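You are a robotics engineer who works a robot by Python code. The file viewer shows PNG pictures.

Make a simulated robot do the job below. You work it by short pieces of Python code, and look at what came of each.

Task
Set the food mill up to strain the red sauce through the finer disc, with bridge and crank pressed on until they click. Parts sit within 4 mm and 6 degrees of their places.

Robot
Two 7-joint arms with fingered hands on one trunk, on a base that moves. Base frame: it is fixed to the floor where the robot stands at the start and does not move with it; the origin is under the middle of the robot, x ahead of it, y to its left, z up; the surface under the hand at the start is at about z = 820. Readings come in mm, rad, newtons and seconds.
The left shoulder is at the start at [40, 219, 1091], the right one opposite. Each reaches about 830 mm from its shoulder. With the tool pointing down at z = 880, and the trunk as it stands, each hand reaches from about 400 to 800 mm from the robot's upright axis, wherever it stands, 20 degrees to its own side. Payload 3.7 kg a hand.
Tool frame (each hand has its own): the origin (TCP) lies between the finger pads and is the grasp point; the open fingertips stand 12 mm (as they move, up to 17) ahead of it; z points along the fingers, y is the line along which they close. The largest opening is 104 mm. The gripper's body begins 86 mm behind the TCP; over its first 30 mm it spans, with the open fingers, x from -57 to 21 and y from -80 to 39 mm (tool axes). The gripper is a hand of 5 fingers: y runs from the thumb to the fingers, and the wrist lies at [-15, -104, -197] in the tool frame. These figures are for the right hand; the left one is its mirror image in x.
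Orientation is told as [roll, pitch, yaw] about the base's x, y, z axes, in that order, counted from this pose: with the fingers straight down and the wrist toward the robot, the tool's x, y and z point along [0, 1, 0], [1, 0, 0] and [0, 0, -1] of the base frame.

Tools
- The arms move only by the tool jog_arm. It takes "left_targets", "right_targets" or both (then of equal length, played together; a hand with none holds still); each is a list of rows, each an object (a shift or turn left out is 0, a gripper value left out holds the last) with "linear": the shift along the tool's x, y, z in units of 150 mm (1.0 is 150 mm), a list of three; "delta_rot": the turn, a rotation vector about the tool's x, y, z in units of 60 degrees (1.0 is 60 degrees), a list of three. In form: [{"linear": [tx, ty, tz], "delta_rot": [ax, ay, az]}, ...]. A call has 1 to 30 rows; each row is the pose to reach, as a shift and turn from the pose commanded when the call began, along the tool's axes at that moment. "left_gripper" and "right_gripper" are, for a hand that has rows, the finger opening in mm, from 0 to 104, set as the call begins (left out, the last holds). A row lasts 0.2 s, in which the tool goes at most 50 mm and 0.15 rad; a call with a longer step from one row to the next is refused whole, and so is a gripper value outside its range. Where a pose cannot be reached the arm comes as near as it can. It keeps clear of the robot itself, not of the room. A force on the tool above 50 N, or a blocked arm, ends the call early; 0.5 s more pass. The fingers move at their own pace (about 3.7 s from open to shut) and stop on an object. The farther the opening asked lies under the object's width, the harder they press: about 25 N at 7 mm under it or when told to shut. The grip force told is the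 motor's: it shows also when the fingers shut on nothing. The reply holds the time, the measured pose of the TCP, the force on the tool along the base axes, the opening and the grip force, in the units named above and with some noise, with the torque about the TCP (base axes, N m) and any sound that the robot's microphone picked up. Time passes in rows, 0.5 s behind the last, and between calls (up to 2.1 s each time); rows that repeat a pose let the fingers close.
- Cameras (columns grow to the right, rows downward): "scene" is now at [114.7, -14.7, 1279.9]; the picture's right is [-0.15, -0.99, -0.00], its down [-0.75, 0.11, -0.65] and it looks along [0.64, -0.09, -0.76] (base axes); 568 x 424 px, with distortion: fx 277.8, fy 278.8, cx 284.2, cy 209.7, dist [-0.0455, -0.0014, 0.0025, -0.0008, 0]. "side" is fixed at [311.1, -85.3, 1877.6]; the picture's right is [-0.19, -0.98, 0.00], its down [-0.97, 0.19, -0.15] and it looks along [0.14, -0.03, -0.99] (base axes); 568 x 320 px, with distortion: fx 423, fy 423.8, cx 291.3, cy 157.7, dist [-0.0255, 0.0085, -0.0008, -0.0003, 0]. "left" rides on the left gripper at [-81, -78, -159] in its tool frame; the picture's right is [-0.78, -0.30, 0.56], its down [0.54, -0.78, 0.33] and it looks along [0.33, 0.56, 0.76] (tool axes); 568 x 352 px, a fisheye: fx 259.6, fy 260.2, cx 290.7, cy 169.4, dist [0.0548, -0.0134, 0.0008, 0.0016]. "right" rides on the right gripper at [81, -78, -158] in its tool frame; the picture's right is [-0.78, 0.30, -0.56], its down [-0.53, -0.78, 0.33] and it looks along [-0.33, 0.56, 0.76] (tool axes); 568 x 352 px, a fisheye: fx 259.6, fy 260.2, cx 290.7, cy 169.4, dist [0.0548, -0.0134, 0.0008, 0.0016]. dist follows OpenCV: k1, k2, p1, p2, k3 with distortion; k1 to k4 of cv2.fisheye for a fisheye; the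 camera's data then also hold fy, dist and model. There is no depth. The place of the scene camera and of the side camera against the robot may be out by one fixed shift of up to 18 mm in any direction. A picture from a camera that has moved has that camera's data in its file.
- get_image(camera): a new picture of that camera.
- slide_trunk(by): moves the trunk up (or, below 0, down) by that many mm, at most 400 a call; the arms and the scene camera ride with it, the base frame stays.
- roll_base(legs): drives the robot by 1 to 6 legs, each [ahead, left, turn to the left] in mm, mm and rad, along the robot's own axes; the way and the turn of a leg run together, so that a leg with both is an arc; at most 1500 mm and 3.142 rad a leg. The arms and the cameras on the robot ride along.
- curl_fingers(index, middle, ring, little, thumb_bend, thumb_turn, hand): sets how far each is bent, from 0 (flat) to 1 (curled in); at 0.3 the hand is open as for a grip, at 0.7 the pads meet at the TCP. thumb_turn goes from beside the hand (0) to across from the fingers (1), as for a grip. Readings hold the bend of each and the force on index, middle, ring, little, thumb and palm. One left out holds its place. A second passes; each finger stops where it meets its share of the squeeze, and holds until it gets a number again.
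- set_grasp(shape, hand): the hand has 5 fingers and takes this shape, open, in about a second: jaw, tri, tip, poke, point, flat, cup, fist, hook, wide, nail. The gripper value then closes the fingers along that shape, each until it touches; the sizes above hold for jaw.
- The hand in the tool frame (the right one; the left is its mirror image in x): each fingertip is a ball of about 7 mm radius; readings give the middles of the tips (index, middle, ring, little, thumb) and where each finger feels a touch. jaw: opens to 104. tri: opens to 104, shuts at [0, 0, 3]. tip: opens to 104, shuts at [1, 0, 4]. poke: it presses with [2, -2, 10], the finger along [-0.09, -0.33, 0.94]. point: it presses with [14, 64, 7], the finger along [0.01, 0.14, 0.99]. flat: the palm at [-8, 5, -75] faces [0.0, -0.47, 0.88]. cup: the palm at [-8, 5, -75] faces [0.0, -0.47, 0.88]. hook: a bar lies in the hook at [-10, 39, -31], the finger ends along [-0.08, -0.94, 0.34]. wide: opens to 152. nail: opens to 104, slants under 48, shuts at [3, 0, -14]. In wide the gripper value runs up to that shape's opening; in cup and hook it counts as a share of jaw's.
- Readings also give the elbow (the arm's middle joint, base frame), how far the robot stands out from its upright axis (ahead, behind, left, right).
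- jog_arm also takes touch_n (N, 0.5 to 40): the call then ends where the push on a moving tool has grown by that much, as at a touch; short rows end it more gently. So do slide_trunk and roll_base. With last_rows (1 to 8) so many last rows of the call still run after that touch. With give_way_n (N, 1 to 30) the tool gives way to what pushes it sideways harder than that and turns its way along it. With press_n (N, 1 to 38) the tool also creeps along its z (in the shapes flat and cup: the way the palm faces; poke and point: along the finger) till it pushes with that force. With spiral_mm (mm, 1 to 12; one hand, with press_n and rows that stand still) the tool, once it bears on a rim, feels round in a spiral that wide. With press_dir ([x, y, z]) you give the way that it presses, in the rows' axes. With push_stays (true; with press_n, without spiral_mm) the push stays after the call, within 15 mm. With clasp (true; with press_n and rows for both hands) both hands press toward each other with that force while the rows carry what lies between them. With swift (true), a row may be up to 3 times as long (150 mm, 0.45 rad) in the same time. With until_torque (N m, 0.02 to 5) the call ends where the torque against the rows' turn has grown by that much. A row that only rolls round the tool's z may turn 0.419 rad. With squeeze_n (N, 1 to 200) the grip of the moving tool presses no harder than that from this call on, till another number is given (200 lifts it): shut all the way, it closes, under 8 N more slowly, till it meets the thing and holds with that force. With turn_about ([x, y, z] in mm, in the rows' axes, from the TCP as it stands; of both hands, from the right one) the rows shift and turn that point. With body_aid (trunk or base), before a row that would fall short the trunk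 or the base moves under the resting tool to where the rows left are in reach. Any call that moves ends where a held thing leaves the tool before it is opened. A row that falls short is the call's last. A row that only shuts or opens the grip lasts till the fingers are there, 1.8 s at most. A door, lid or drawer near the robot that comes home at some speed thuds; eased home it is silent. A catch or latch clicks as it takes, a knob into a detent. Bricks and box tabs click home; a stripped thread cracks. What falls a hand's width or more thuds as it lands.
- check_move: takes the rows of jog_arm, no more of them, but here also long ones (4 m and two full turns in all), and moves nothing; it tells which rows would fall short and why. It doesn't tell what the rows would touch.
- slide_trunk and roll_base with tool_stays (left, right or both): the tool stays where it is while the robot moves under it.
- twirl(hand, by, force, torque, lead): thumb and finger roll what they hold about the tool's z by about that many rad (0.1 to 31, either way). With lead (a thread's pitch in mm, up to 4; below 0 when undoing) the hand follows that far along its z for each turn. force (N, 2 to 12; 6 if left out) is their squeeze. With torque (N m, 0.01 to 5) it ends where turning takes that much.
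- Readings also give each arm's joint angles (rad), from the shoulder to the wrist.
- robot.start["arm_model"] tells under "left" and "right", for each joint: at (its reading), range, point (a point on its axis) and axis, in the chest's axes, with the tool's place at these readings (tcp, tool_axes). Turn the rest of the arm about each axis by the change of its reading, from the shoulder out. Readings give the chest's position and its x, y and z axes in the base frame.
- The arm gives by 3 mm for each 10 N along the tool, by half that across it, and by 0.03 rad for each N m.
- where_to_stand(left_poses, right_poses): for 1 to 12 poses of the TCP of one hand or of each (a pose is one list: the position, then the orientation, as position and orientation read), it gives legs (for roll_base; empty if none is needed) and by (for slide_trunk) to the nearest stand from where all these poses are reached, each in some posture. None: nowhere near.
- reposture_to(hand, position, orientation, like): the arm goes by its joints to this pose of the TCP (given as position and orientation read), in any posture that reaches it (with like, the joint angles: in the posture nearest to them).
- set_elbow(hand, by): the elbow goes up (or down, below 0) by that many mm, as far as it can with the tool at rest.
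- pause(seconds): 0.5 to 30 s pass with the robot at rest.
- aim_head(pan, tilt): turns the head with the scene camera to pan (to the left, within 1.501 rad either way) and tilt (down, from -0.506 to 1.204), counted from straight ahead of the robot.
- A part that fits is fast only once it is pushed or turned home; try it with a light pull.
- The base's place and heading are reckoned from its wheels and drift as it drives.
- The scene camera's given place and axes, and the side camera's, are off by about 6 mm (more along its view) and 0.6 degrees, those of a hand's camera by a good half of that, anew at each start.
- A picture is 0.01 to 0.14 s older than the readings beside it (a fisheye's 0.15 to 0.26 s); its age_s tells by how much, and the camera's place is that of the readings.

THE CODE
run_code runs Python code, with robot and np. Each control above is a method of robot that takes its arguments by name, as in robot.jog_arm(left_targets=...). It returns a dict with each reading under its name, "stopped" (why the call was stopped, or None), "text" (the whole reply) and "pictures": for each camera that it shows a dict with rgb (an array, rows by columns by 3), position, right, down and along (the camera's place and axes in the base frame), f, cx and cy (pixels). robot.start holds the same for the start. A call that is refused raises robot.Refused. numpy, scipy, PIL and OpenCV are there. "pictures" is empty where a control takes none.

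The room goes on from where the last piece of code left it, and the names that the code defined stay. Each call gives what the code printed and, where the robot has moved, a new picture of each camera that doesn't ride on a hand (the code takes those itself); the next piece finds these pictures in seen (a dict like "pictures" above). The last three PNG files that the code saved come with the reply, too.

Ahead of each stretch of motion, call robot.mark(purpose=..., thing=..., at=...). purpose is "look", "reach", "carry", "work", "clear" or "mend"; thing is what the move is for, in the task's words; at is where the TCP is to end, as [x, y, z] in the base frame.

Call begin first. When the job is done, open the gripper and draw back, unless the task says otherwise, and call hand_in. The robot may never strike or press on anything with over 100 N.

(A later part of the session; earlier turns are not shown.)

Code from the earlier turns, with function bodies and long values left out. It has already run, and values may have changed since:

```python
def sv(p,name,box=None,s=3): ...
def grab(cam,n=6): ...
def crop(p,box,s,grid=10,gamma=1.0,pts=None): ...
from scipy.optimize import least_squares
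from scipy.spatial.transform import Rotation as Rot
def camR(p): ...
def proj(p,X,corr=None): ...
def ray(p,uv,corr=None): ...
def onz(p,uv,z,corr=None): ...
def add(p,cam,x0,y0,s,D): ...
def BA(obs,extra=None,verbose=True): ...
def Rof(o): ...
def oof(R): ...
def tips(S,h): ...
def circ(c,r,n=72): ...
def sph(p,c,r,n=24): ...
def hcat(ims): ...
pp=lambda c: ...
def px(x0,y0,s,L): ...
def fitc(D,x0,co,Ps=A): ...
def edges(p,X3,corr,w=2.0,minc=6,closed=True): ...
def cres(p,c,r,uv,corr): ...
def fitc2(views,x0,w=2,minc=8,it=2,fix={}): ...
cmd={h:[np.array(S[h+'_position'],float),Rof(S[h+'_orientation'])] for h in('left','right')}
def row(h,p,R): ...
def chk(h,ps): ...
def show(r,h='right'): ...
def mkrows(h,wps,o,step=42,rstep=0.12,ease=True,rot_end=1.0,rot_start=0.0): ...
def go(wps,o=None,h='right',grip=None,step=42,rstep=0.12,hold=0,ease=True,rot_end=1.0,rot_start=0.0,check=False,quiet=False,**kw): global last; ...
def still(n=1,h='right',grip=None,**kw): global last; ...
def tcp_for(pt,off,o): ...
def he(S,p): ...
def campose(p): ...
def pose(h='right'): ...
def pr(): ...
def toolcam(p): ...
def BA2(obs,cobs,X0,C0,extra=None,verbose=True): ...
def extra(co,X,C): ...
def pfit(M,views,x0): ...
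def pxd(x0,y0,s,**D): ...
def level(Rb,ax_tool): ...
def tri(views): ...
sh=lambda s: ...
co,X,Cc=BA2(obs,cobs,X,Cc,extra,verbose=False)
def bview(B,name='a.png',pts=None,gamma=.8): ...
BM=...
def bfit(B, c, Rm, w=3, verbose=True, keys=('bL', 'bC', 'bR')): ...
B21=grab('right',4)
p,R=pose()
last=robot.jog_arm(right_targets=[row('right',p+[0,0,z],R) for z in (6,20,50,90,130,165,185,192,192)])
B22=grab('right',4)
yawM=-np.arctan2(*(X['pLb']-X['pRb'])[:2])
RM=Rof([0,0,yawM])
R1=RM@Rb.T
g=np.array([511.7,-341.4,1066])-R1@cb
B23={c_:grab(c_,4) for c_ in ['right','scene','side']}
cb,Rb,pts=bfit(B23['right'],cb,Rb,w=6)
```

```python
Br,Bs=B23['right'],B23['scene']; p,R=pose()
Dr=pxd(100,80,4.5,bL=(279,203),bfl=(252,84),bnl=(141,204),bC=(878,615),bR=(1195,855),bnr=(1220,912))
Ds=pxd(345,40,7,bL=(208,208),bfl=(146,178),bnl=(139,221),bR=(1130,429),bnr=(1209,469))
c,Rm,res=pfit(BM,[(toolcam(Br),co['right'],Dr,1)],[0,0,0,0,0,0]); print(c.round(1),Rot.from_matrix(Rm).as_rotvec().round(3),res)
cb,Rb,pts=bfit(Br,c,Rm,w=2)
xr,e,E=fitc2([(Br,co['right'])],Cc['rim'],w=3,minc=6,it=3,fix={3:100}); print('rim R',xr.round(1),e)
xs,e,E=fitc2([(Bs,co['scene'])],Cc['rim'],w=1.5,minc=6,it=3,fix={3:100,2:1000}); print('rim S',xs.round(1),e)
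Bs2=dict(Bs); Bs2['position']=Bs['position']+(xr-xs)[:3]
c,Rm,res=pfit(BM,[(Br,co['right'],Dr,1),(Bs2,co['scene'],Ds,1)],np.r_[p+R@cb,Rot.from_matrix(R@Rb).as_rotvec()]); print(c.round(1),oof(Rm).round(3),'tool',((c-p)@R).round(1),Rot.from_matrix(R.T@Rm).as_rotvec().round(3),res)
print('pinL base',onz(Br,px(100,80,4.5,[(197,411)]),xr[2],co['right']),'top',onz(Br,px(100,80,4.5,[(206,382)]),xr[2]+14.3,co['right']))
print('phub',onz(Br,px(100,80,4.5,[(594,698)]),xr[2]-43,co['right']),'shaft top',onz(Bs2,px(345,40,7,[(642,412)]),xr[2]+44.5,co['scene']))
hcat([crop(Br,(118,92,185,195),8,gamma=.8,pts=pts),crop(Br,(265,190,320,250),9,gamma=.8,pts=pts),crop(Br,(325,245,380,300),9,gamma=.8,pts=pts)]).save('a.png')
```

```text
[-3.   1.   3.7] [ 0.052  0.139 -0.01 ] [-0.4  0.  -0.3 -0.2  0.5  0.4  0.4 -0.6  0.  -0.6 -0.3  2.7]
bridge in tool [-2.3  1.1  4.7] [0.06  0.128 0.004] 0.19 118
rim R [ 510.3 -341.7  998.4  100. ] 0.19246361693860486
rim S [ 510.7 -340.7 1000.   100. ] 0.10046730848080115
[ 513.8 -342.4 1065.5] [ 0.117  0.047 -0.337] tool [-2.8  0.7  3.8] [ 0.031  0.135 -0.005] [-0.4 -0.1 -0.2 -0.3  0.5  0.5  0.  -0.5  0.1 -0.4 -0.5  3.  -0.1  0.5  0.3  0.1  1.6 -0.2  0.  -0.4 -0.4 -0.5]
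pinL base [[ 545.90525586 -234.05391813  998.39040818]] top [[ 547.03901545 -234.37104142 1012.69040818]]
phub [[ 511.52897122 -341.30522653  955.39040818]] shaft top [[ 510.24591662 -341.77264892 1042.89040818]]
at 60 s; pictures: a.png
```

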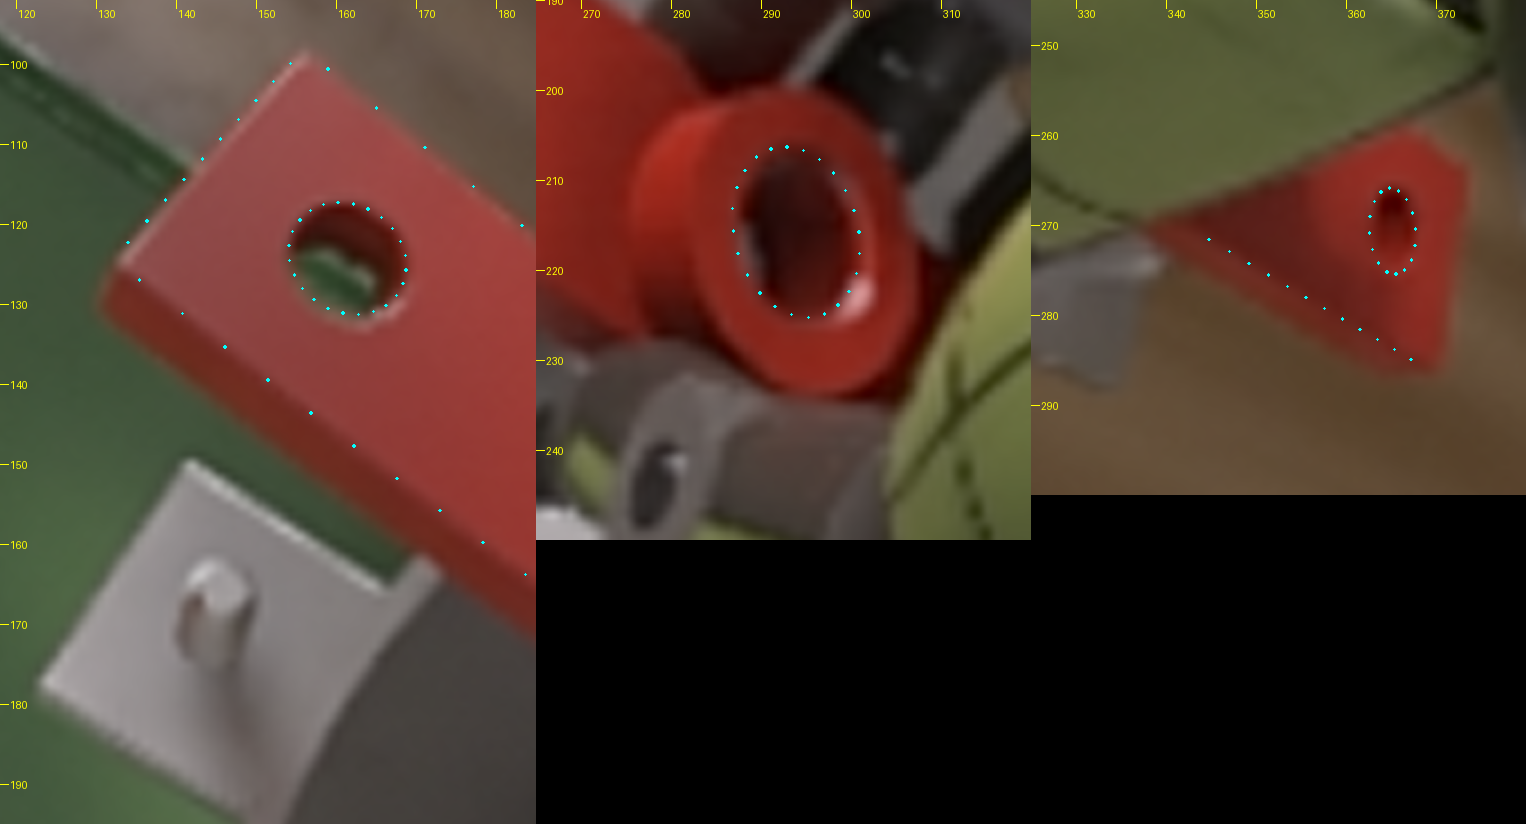

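```python
cb=np.array([-2.6,0.9,4.0]); Rb=Rot.from_rotvec([0.045,0.133,-0.001]).as_matrix()
R1=RM@Rb.T; g=np.array([510.5,-341.7,1056])-R1@cb; print(g,oof(R1))
go([g],R1,step=4,rstep=0.045,hold=1); pr()
def bstate(w=3,scene_pts=True):
    global cb,Rb,Br,Bs,Bs2,xr,cW,RW
    Br=grab('right',4);Bs=grab('scene',4); p,R=campose(Br)
    cb,Rb,pts=bfit(Br,cb,Rb,w=w)
    xr,e,E=fitc2([(Br,co['right'])],Cc['rim'],w=3.5,minc=6,it=3,fix={3:100}); xr,e,E=fitc2([(Br,co['right'])],xr,w=1.5,minc=6,it=2,fix={3:100}); print('rim R',xr.round(1),e.round(2))
    xs,e,E=fitc2([(Bs,co['scene'])],Cc['rim'],w=1.5,minc=6,it=3,fix={3:100,2:1000}); print('rim S',xs.round(1),e.round(2))
    Bs2=dict(Bs); Bs2['position']=Bs['position']+(xr-xs)[:3]
    cW=p+R@cb; RW=R@Rb; print('bridge',cW.round(1),oof(RW).round(3))
    for k,u in (('L',112.6),('C',0),('R',-112.6)):
        d=(cW+RW@[u,0,8]-xr[:3])@RM-[u,0,0]; print(' hole',k,'bottom rel. to its place (along, across, height)',(d*[1,1,-1]).round(1))
    M=[xr[:3]+RM@[u,0,-z] for u,z in ((112.6,0),(112.6,14.3),(-112.6,0),(-112.6,14.3),(0,44.5))]
    Bp=cW+np.array([[112.6,0,0],[-112.6,0,0],[0,0,-8]]+[[a,b,z] for a in(126.6,-126.6) for b in(12.9,-12.9) for z in(0,8)])@RW.T
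    crop(Br,(110,85,400,320),5,grid=20,gamma=.8,pts=np.vstack([pts,proj(Br,M,co['right']),proj(Br,circ(xr[:3],100),co['right'])])).save('a.png')
    crop(Bs,(345,60,525,165),8.5,gamma=.7,pts=proj(Bs2,np.vstack([M,Bp]),co['scene'])).save('b.png')
bstate()
```

```text
[ 510.49110079 -338.41595056 1059.57560345] [-0.13306722 -0.04493379 -0.32648747]
t 60.6 stopped: None
   position [510.1, -337.0, 1060.4]
   orientation [-0.123, -0.046, -0.33]
   ft_force [-0.6, 0.4, -0.1]
   torque [0.01, 0.03, -0.01]
   finger_gap 21.3
   finger_force 7.2
   finger forces [5.7, 1.1, 1.0, 0.0, 7.8, 0.0]
   fingertips [[6.5, 17.8, 3.8], [-11.0, 18.5, 5.1], [-28.1, 14.1, 0.5], [-43.2, 13.8, -11.5], [0.5, -17.9, 3.4]]
   elbow [201.5, -482.9, 1164.7]
   joint angles [1.991, 1.044, -1.573, 1.831, 1.199, -1.634, 0.998]
   right_touch [[5.9, 13.1, 3.7], [-11.5, 14.0, 4.8], [-30.9, 13.5, 8.3], None, [-0.3, -13.7, 3.1]]
   right joints allow a turn about the tool's z of [1.92, -2.269]
   robot x, y, heading [-0.3, 2.6, -0.0]
   chest position [3.1, -0.3, 1091.1]
cam-based TCP [ 510.1 -337.9 1060. ] [-0.1244 -0.0465 -0.3306]
bridge in tool [-2.8  0.8  4.2] [ 0.06   0.144 -0.003] 0.19 120
rim R [ 510.4 -342.3  997.7  100. ] 0.2
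rim S [ 510.7 -340.7 1000.   100. ] 0.1
bridge [ 510.  -341.3 1056.2] [ 0.019  0.013 -0.331]
 hole L bottom rel. to its place (along, across, height) [ 1.  -0.4 52.7]
 hole C bottom rel. to its place (along, across, height) [ 1.  -0.8 50.6]
 hole R bottom rel. to its place (along, across, height) [ 1.  -1.1 48.4]
at 61 s; pictures: scene, side, a.png, b.png
```

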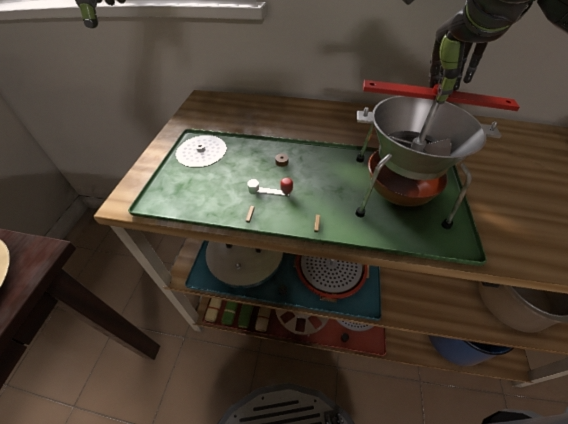

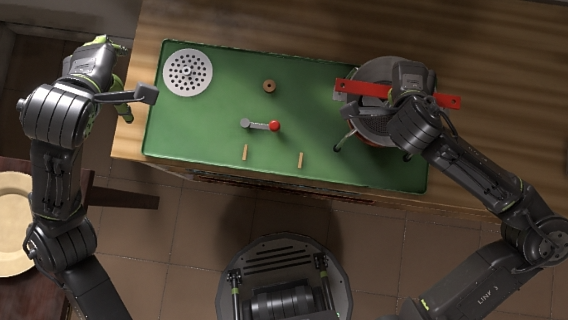

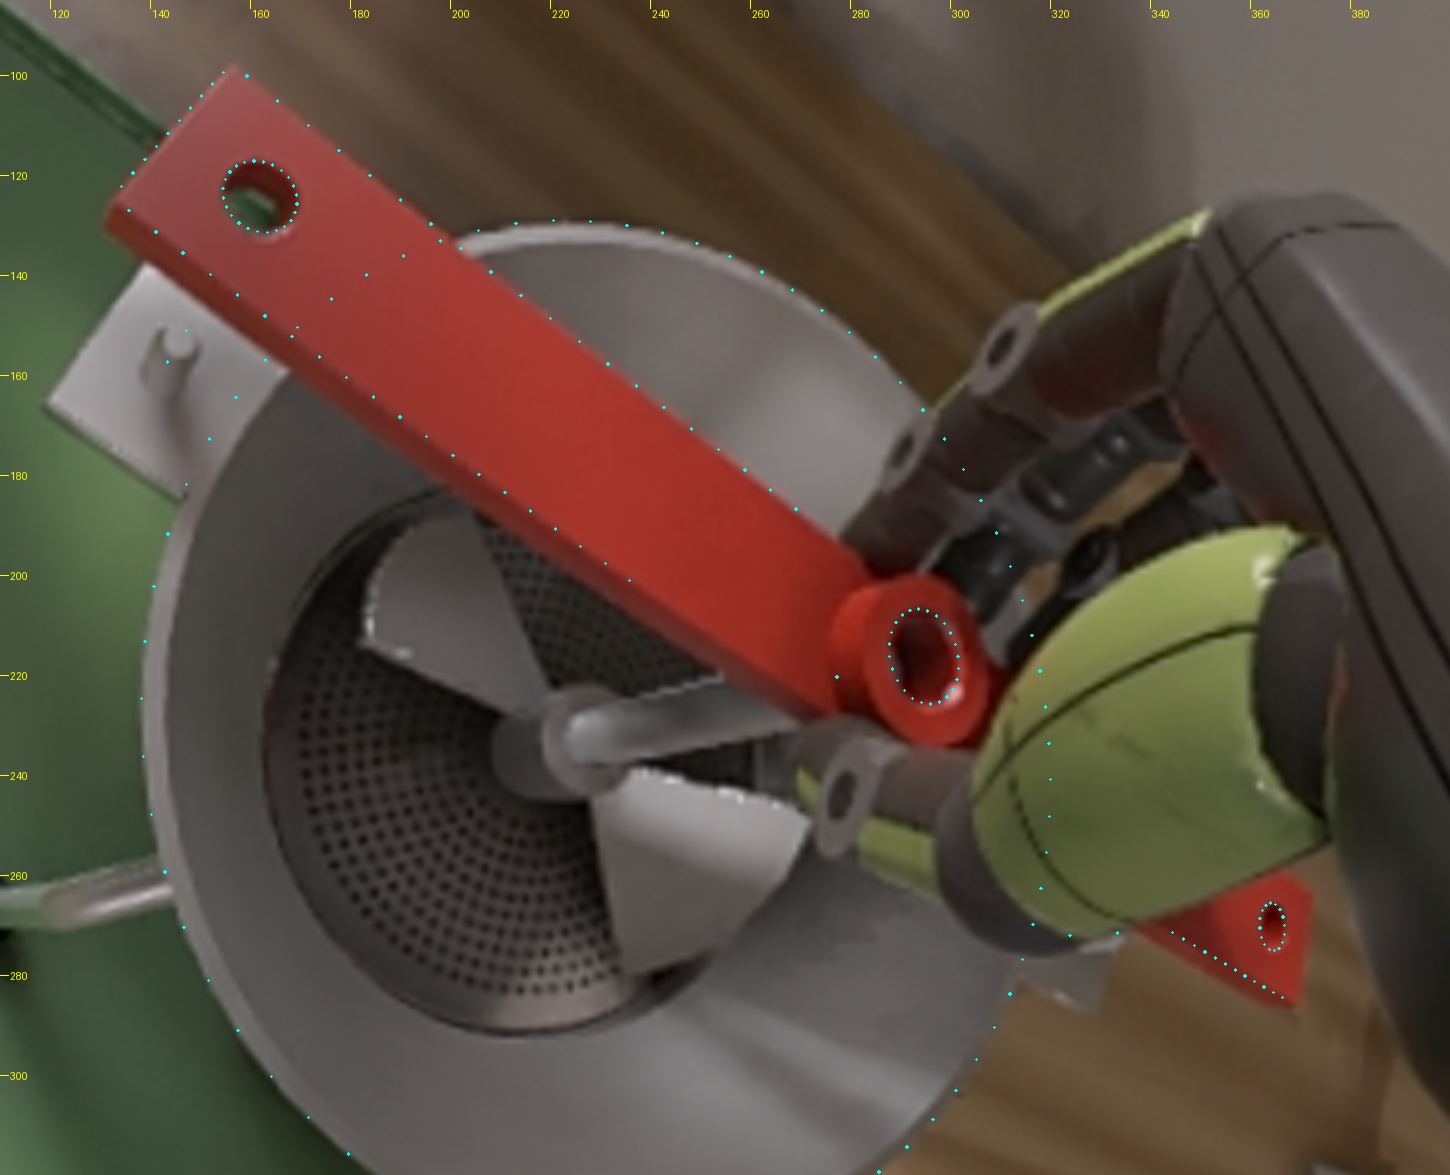

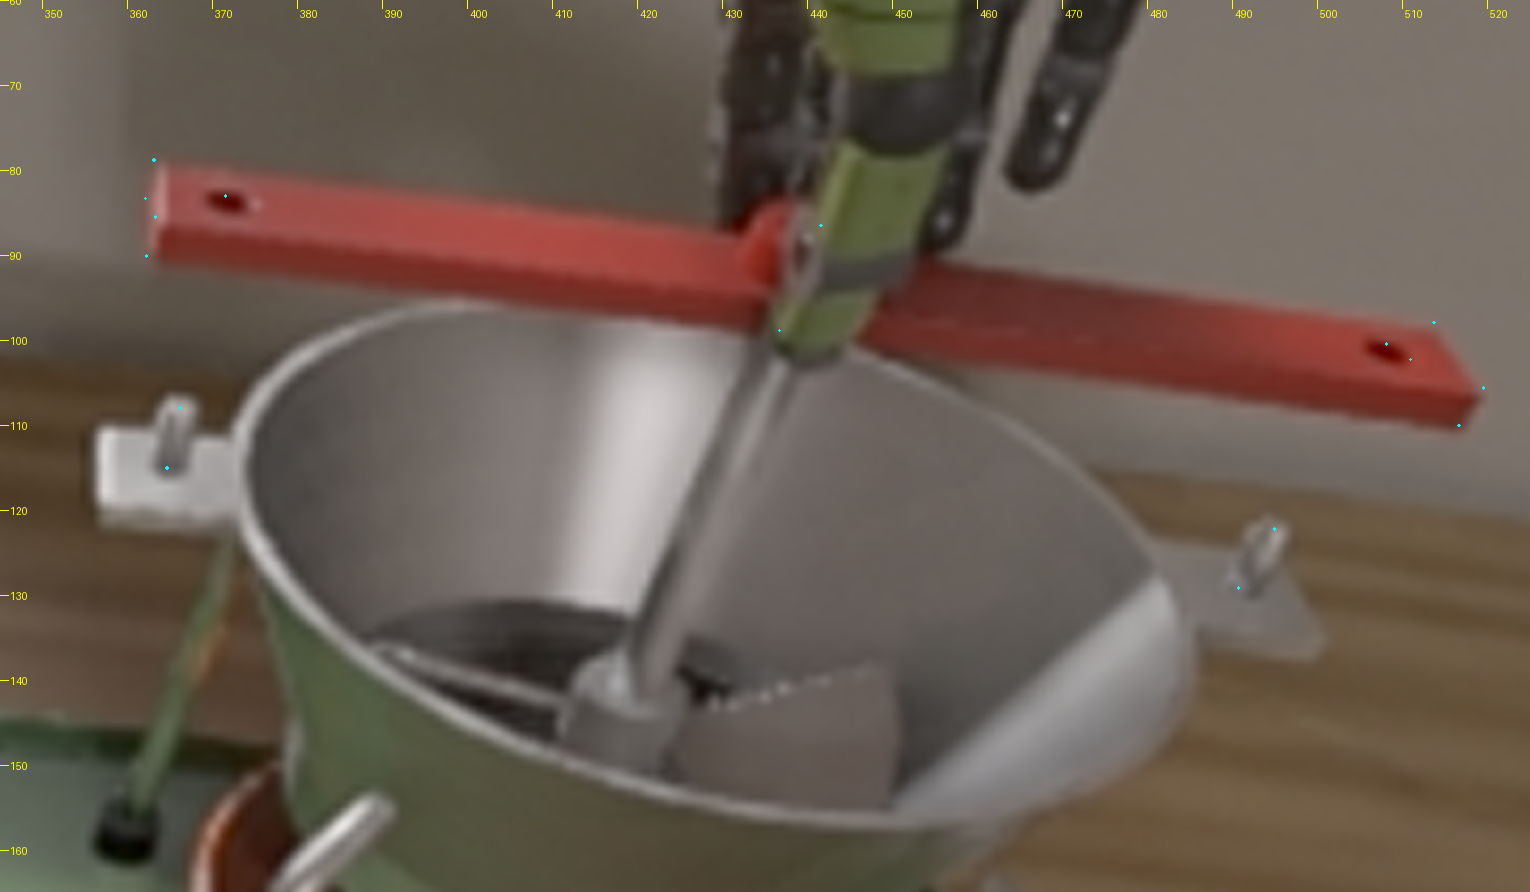

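```python
p,R=pose()
R1=Rot.from_rotvec(-0.012*RM[:,1]).as_matrix()@R
t=p+RM@[-0.7,0.4,0]
go([t+[0,0,-3],t+[0,0,-31]],R1,step=3.2,ease=False,touch_n=2.0,rot_end=0.3,hold=1); pr()
bstate()
```

```text
t 63.0 stopped: None
   position [509.5, -336.5, 1028.4]
   orientation [-0.14, -0.044, -0.332]
   ft_force [-0.3, 0.3, -1.0]
   torque [0.01, 0.01, 0.03]
   finger_gap 21.0
   finger_force 7.0
   finger forces [5.1, 1.2, 0.9, 0.0, 7.1, 0.0]
   fingertips [[6.5, 17.8, 3.8], [-11.0, 18.5, 5.1], [-28.1, 14.1, 0.5], [-43.2, 13.8, -11.5], [0.5, -17.9, 3.4]]
   elbow [199.2, -488.5, 1149.7]
   joint angles [1.932, 1.065, -1.593, 1.881, 1.145, -1.6, 1.04]
   right_touch [[6.1, 12.7, 3.7], [-11.2, 13.8, 5.1], [-30.9, 13.5, 8.0], None, [-0.3, -12.7, 2.8]]
   right joints allow a turn about the tool's z of [2.094, -2.443]
   robot x, y, heading [-0.3, 2.6, -0.0]
   chest position [3.1, -0.5, 1091.1]
cam-based TCP [ 509.9 -337.7 1029.6] [-0.1411 -0.0441 -0.3315]
bridge in tool [-2.8  0.8  4.1] [0.047 0.139 0.001] 0.19 117
rim R [ 510.9 -341.4  999.3  100. ] 0.11
rim S [ 510.7 -340.7 1000.   100. ] 0.11
bridge [ 509.7 -341.1 1025.9] [-0.002  0.003 -0.336]
 hole L bottom rel. to its place (along, across, height) [-0.1 -0.4 18.4]
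 hole C bottom rel. to its place (along, across, height) [-0.1 -1.2 18.6]
 hole R bottom rel. to its place (along, across, height) [-0.1 -2.1 18.8]
at 63 s; pictures: scene, side, a.png, b.png
```

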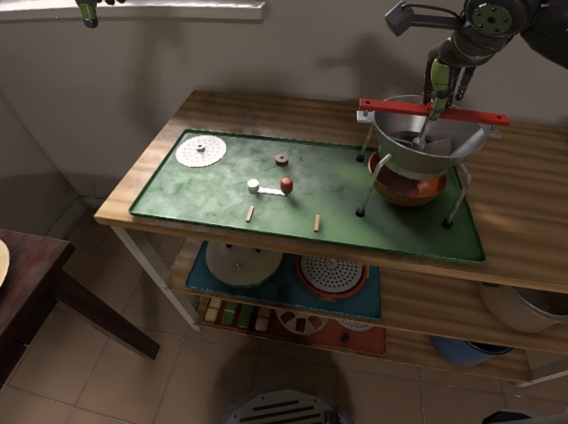

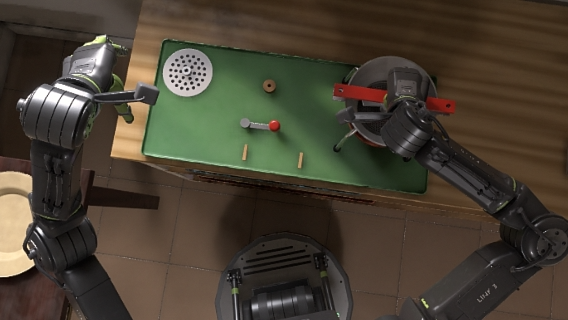

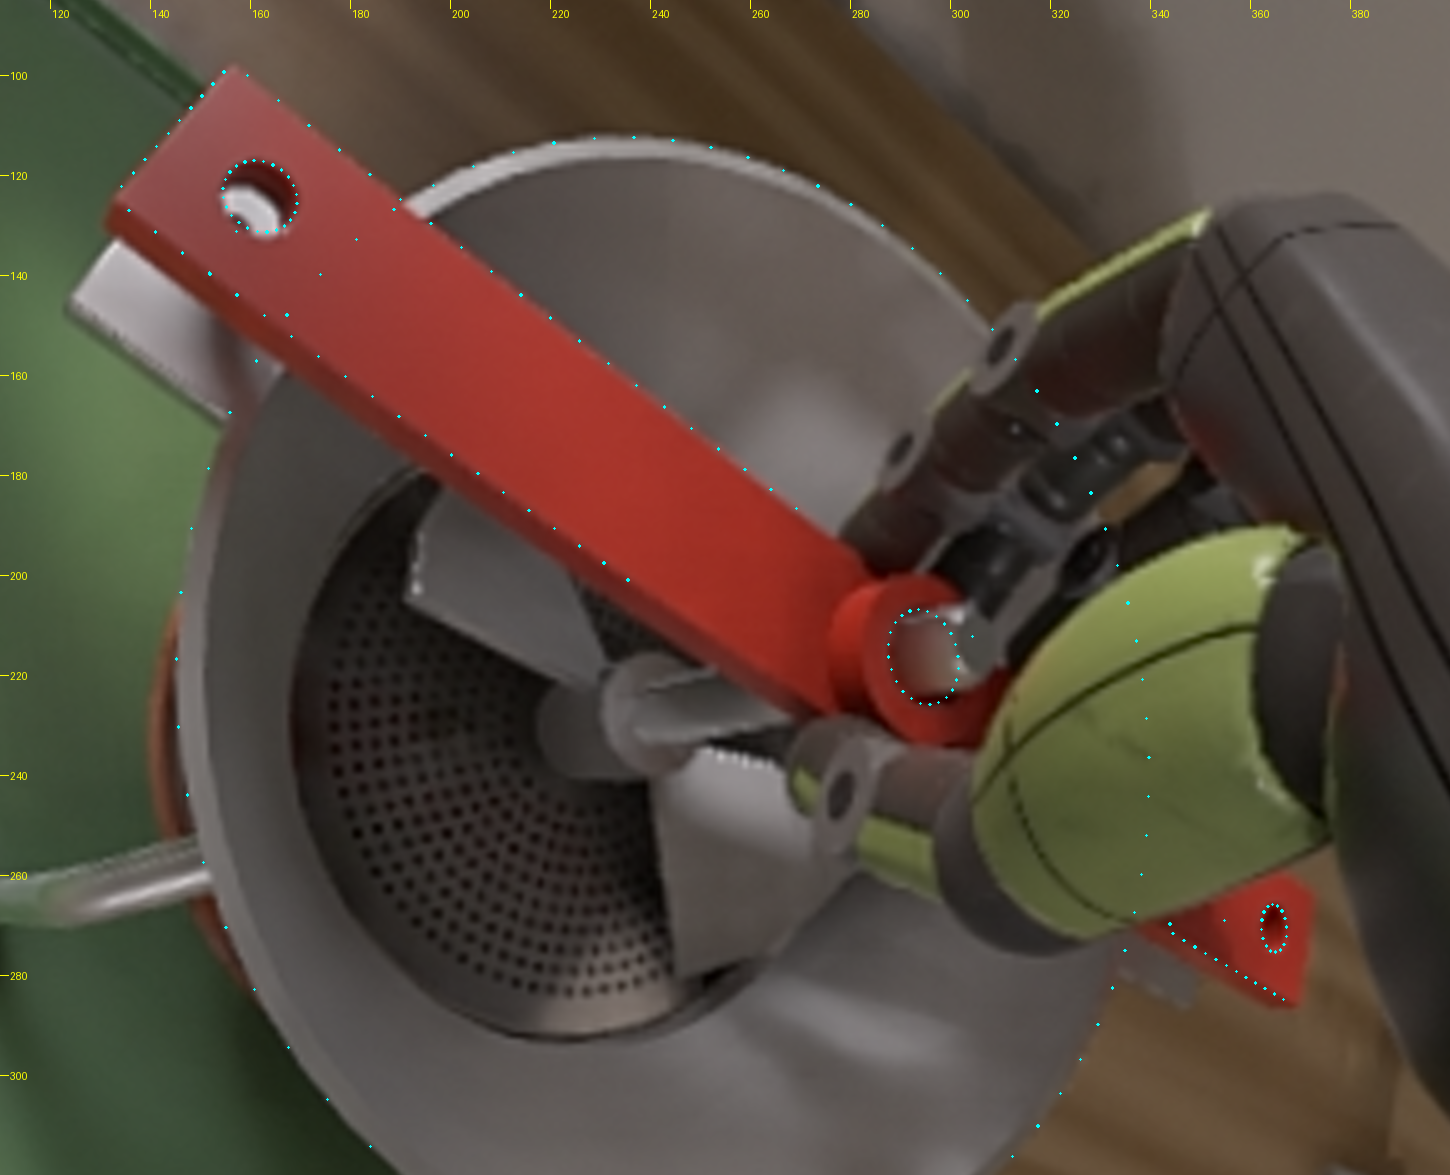

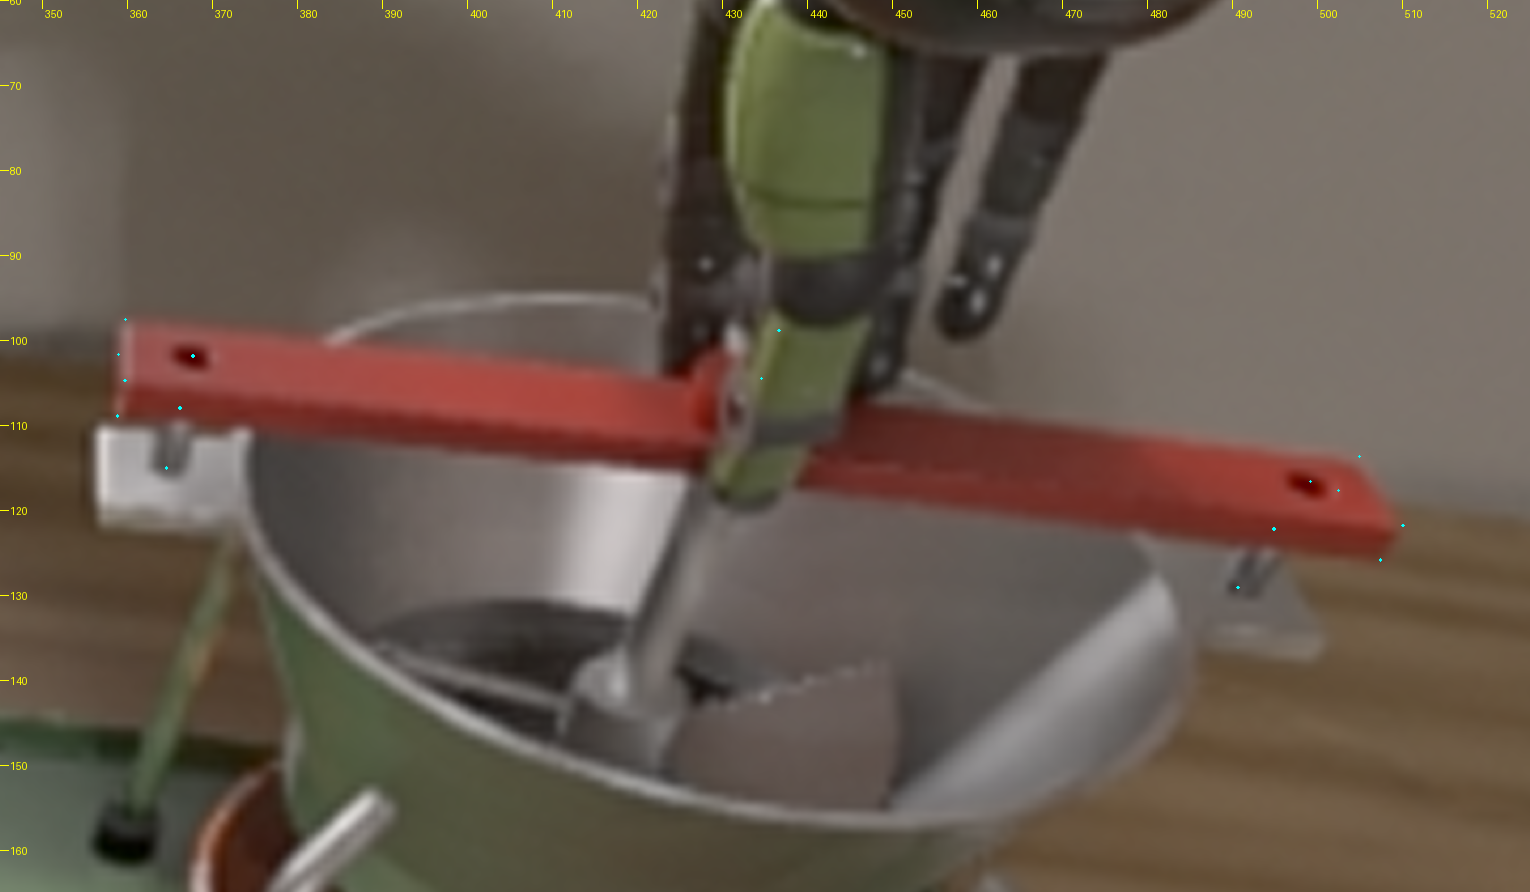

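```python
p,R=pose()
R1=Rot.from_rotvec([0,0,0.006]).as_matrix()@R
t=p+RM@[-0.3,0.9,0]
go([t+[0,0,-2],t+[0,0,-21]],R1,step=2.2,ease=False,touch_n=2.5,rot_end=0.12,hold=1); pr()
bstate()
```

```text
t 65.7 stopped: stopped in row 11 (right hand): the force on the tool changed by as much as was asked; the commanded pose now lies on the row's line, as far along as the tool got
   position [510.1, -338.7, 1011.7]
   orientation [-0.141, -0.047, -0.321]
   ft_force [0.6, 0.3, 0.3]
   torque [-0.01, 0.0, -0.03]
   finger_gap 21.1
   finger_force 6.9
   finger forces [5.6, 1.3, 1.0, 0.0, 7.3, 0.0]
   fingertips [[6.5, 17.8, 3.8], [-11.0, 18.5, 5.1], [-28.1, 14.1, 0.5], [-43.2, 13.8, -11.5], [0.5, -17.9, 3.4]]
   elbow [197.7, -487.7, 1145.4]
   joint angles [1.895, 1.08, -1.6, 1.901, 1.119, -1.569, 1.051]
   right_touch [[5.7, 13.8, 5.0], [-11.0, 14.7, 5.3], [-29.3, 13.4, 8.7], None, [0.5, -12.4, 3.1]]
   right joints allow a turn about the tool's z of [2.094, -2.443]
   robot x, y, heading [-0.3, 2.6, -0.0]
   chest position [3.1, -0.5, 1091.1]
   stopped in row 11 (right hand) the force on the tool changed by as much as was asked; the commanded pose now lies on the row's line, as far along as the tool got
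cam-based TCP [ 511.3 -337.9 1011.9] [-0.1411 -0.0454 -0.3211]
bridge in tool [-2.4  1.2  4.3] [0.041 0.132 0.007] 0.18 111
rim R [ 511.1 -341.1  999.4  100. ] 0.19
rim S [ 510.5 -340.7 1000.   100. ] 0.1
bridge [ 511.6 -341.2 1008. ] [-0.009 -0.006 -0.331]
 hole L bottom rel. to its place (along, across, height) [ 0.   0.8 -0.4]
 hole C bottom rel. to its place (along, across, height) [0.  0.5 0.6]
 hole R bottom rel. to its place (along, across, height) [0.  0.2 1.6]
at 66 s; pictures: scene, side, a.png, b.png
```

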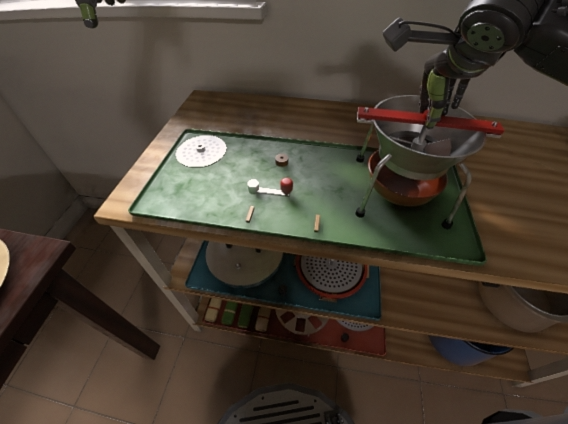

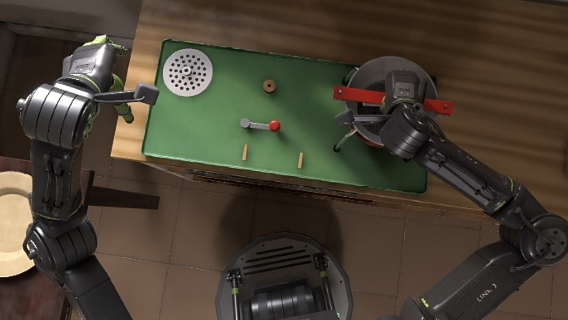

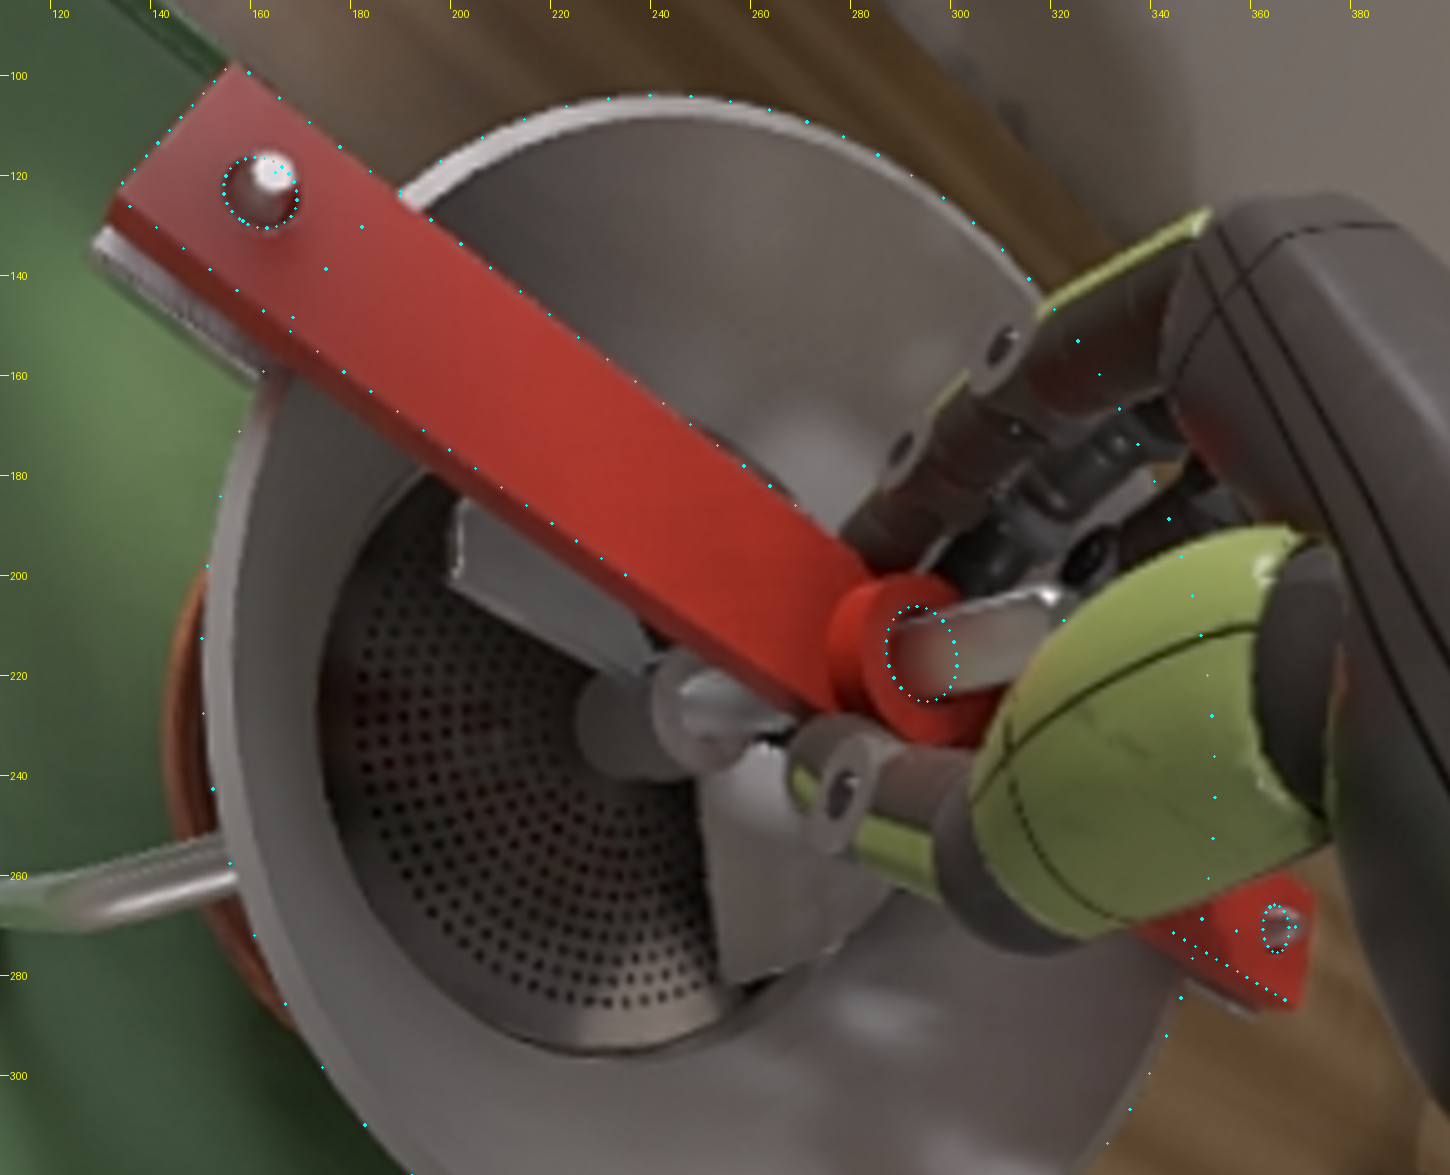

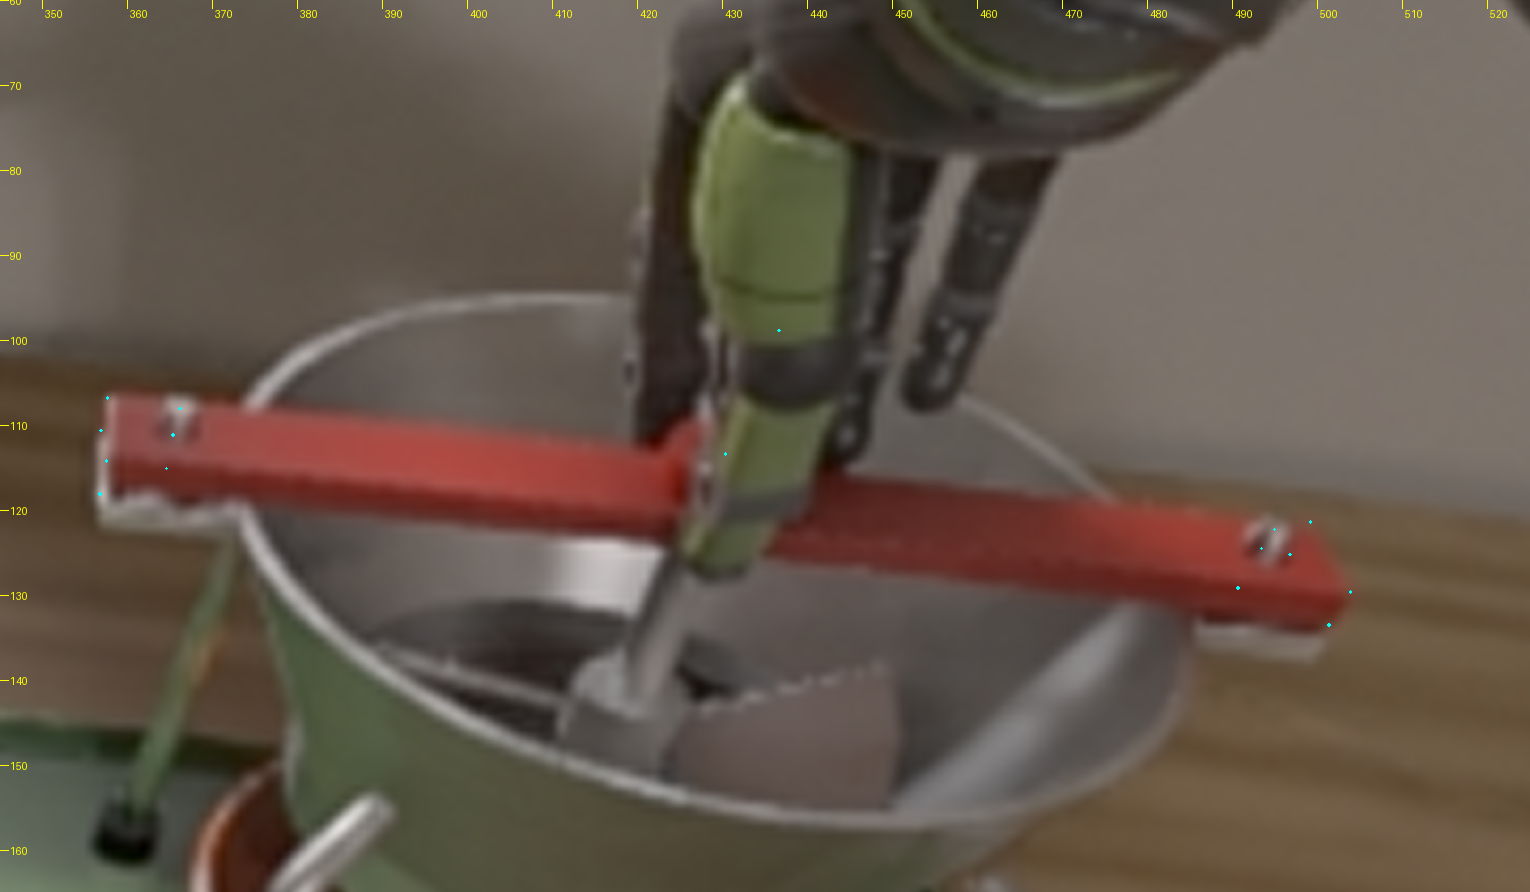

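```python
robot.mark(purpose='work',thing='bridge',at=[511,-338,1008])
p,R=pose(); cmd['right']=[p,R]; zb0=p[2]
last=robot.jog_arm(right_targets=[row('right',p-[0,0,z],R) for z in (0,0,0.5,1.5,2.5,3.5,4.5,5.5,6.5,7,7,7)],right_gripper=14,squeeze_n=24,touch_n=22); show(last); pr()
print([l for l in last['text'].split('\n') if not l.startswith(('left','right'))])
bstate()
```

```text
t 68.2 stopped: None
   position [510.1, -338.3, 1008.8]
   orientation [-0.144, -0.054, -0.319]
   ft_force [0.1, -0.7, 8.9]
   torque [-0.18, -0.04, 0.08]
   finger_gap 19.5
   finger_force 20.1
   finger forces [12.1, 4.3, 8.3, 0.0, 19.5, 0.0]
   fingertips [[5.0, 18.1, 4.5], [-10.1, 19.2, 3.7], [-26.4, 15.5, 0.7], [-43.2, 13.8, -11.5], [0.1, -17.6, 2.1]]
   elbow [197.0, -488.8, 1142.7]
   joint angles [1.887, 1.082, -1.6, 1.908, 1.105, -1.562, 1.054]
   right_mean force [0.69, -0.46, 9.12]
   right_touch [[5.0, 14.1, 3.6], [-9.9, 13.4, 4.0], [-27.9, 13.9, 6.8], None, [0.3, -12.3, 3.0]]
   right joints allow a turn about the tool's z of [2.269, -2.618]
   robot x, y, heading [-0.3, 2.6, -0.0]
   chest position [1.9, -1.1, 1091.9]
   heard snap
cam-based TCP [ 510.  -338.1 1010.1] [-0.1425 -0.0559 -0.3172]
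['time: 68.2', 'trunk travel left (down, up): [-329.0, 142.0]', 'robot x, y, heading: [-0.3, 2.6, -0.0]', 'stands out: [655.0, 385.0, 380.0, 557.0]', 'chest position: [1.9, -1.1, 1091.9]', 'chest axes: [[1.0, 0.0, -0.0014], [0.0, 1.0, 0.0004], [0.0014, -0.0004, 1.0]]', 'head pan, tilt: [-0.147, 0.866]', 'heard: snap']
bridge in tool [-2.5  1.4  3.5] [0.053 0.138 0.008] 0.16 109
rim R [ 509.9 -341.5  999.4  100. ] 0.11
rim S [ 510.6 -340.6 1000.   100. ] 0.1
bridge [ 510.6 -341.5 1007. ] [-0.004 -0.004 -0.329]
 hole L bottom rel. to its place (along, across, height) [ 0.2  0.8 -0.7]
 hole C bottom rel. to its place (along, across, height) [ 0.2  0.7 -0.3]
 hole R bottom rel. to its place (along, across, height) [0.2 0.5 0.1]
at 68 s; pictures: scene, side, a.png, b.png
```

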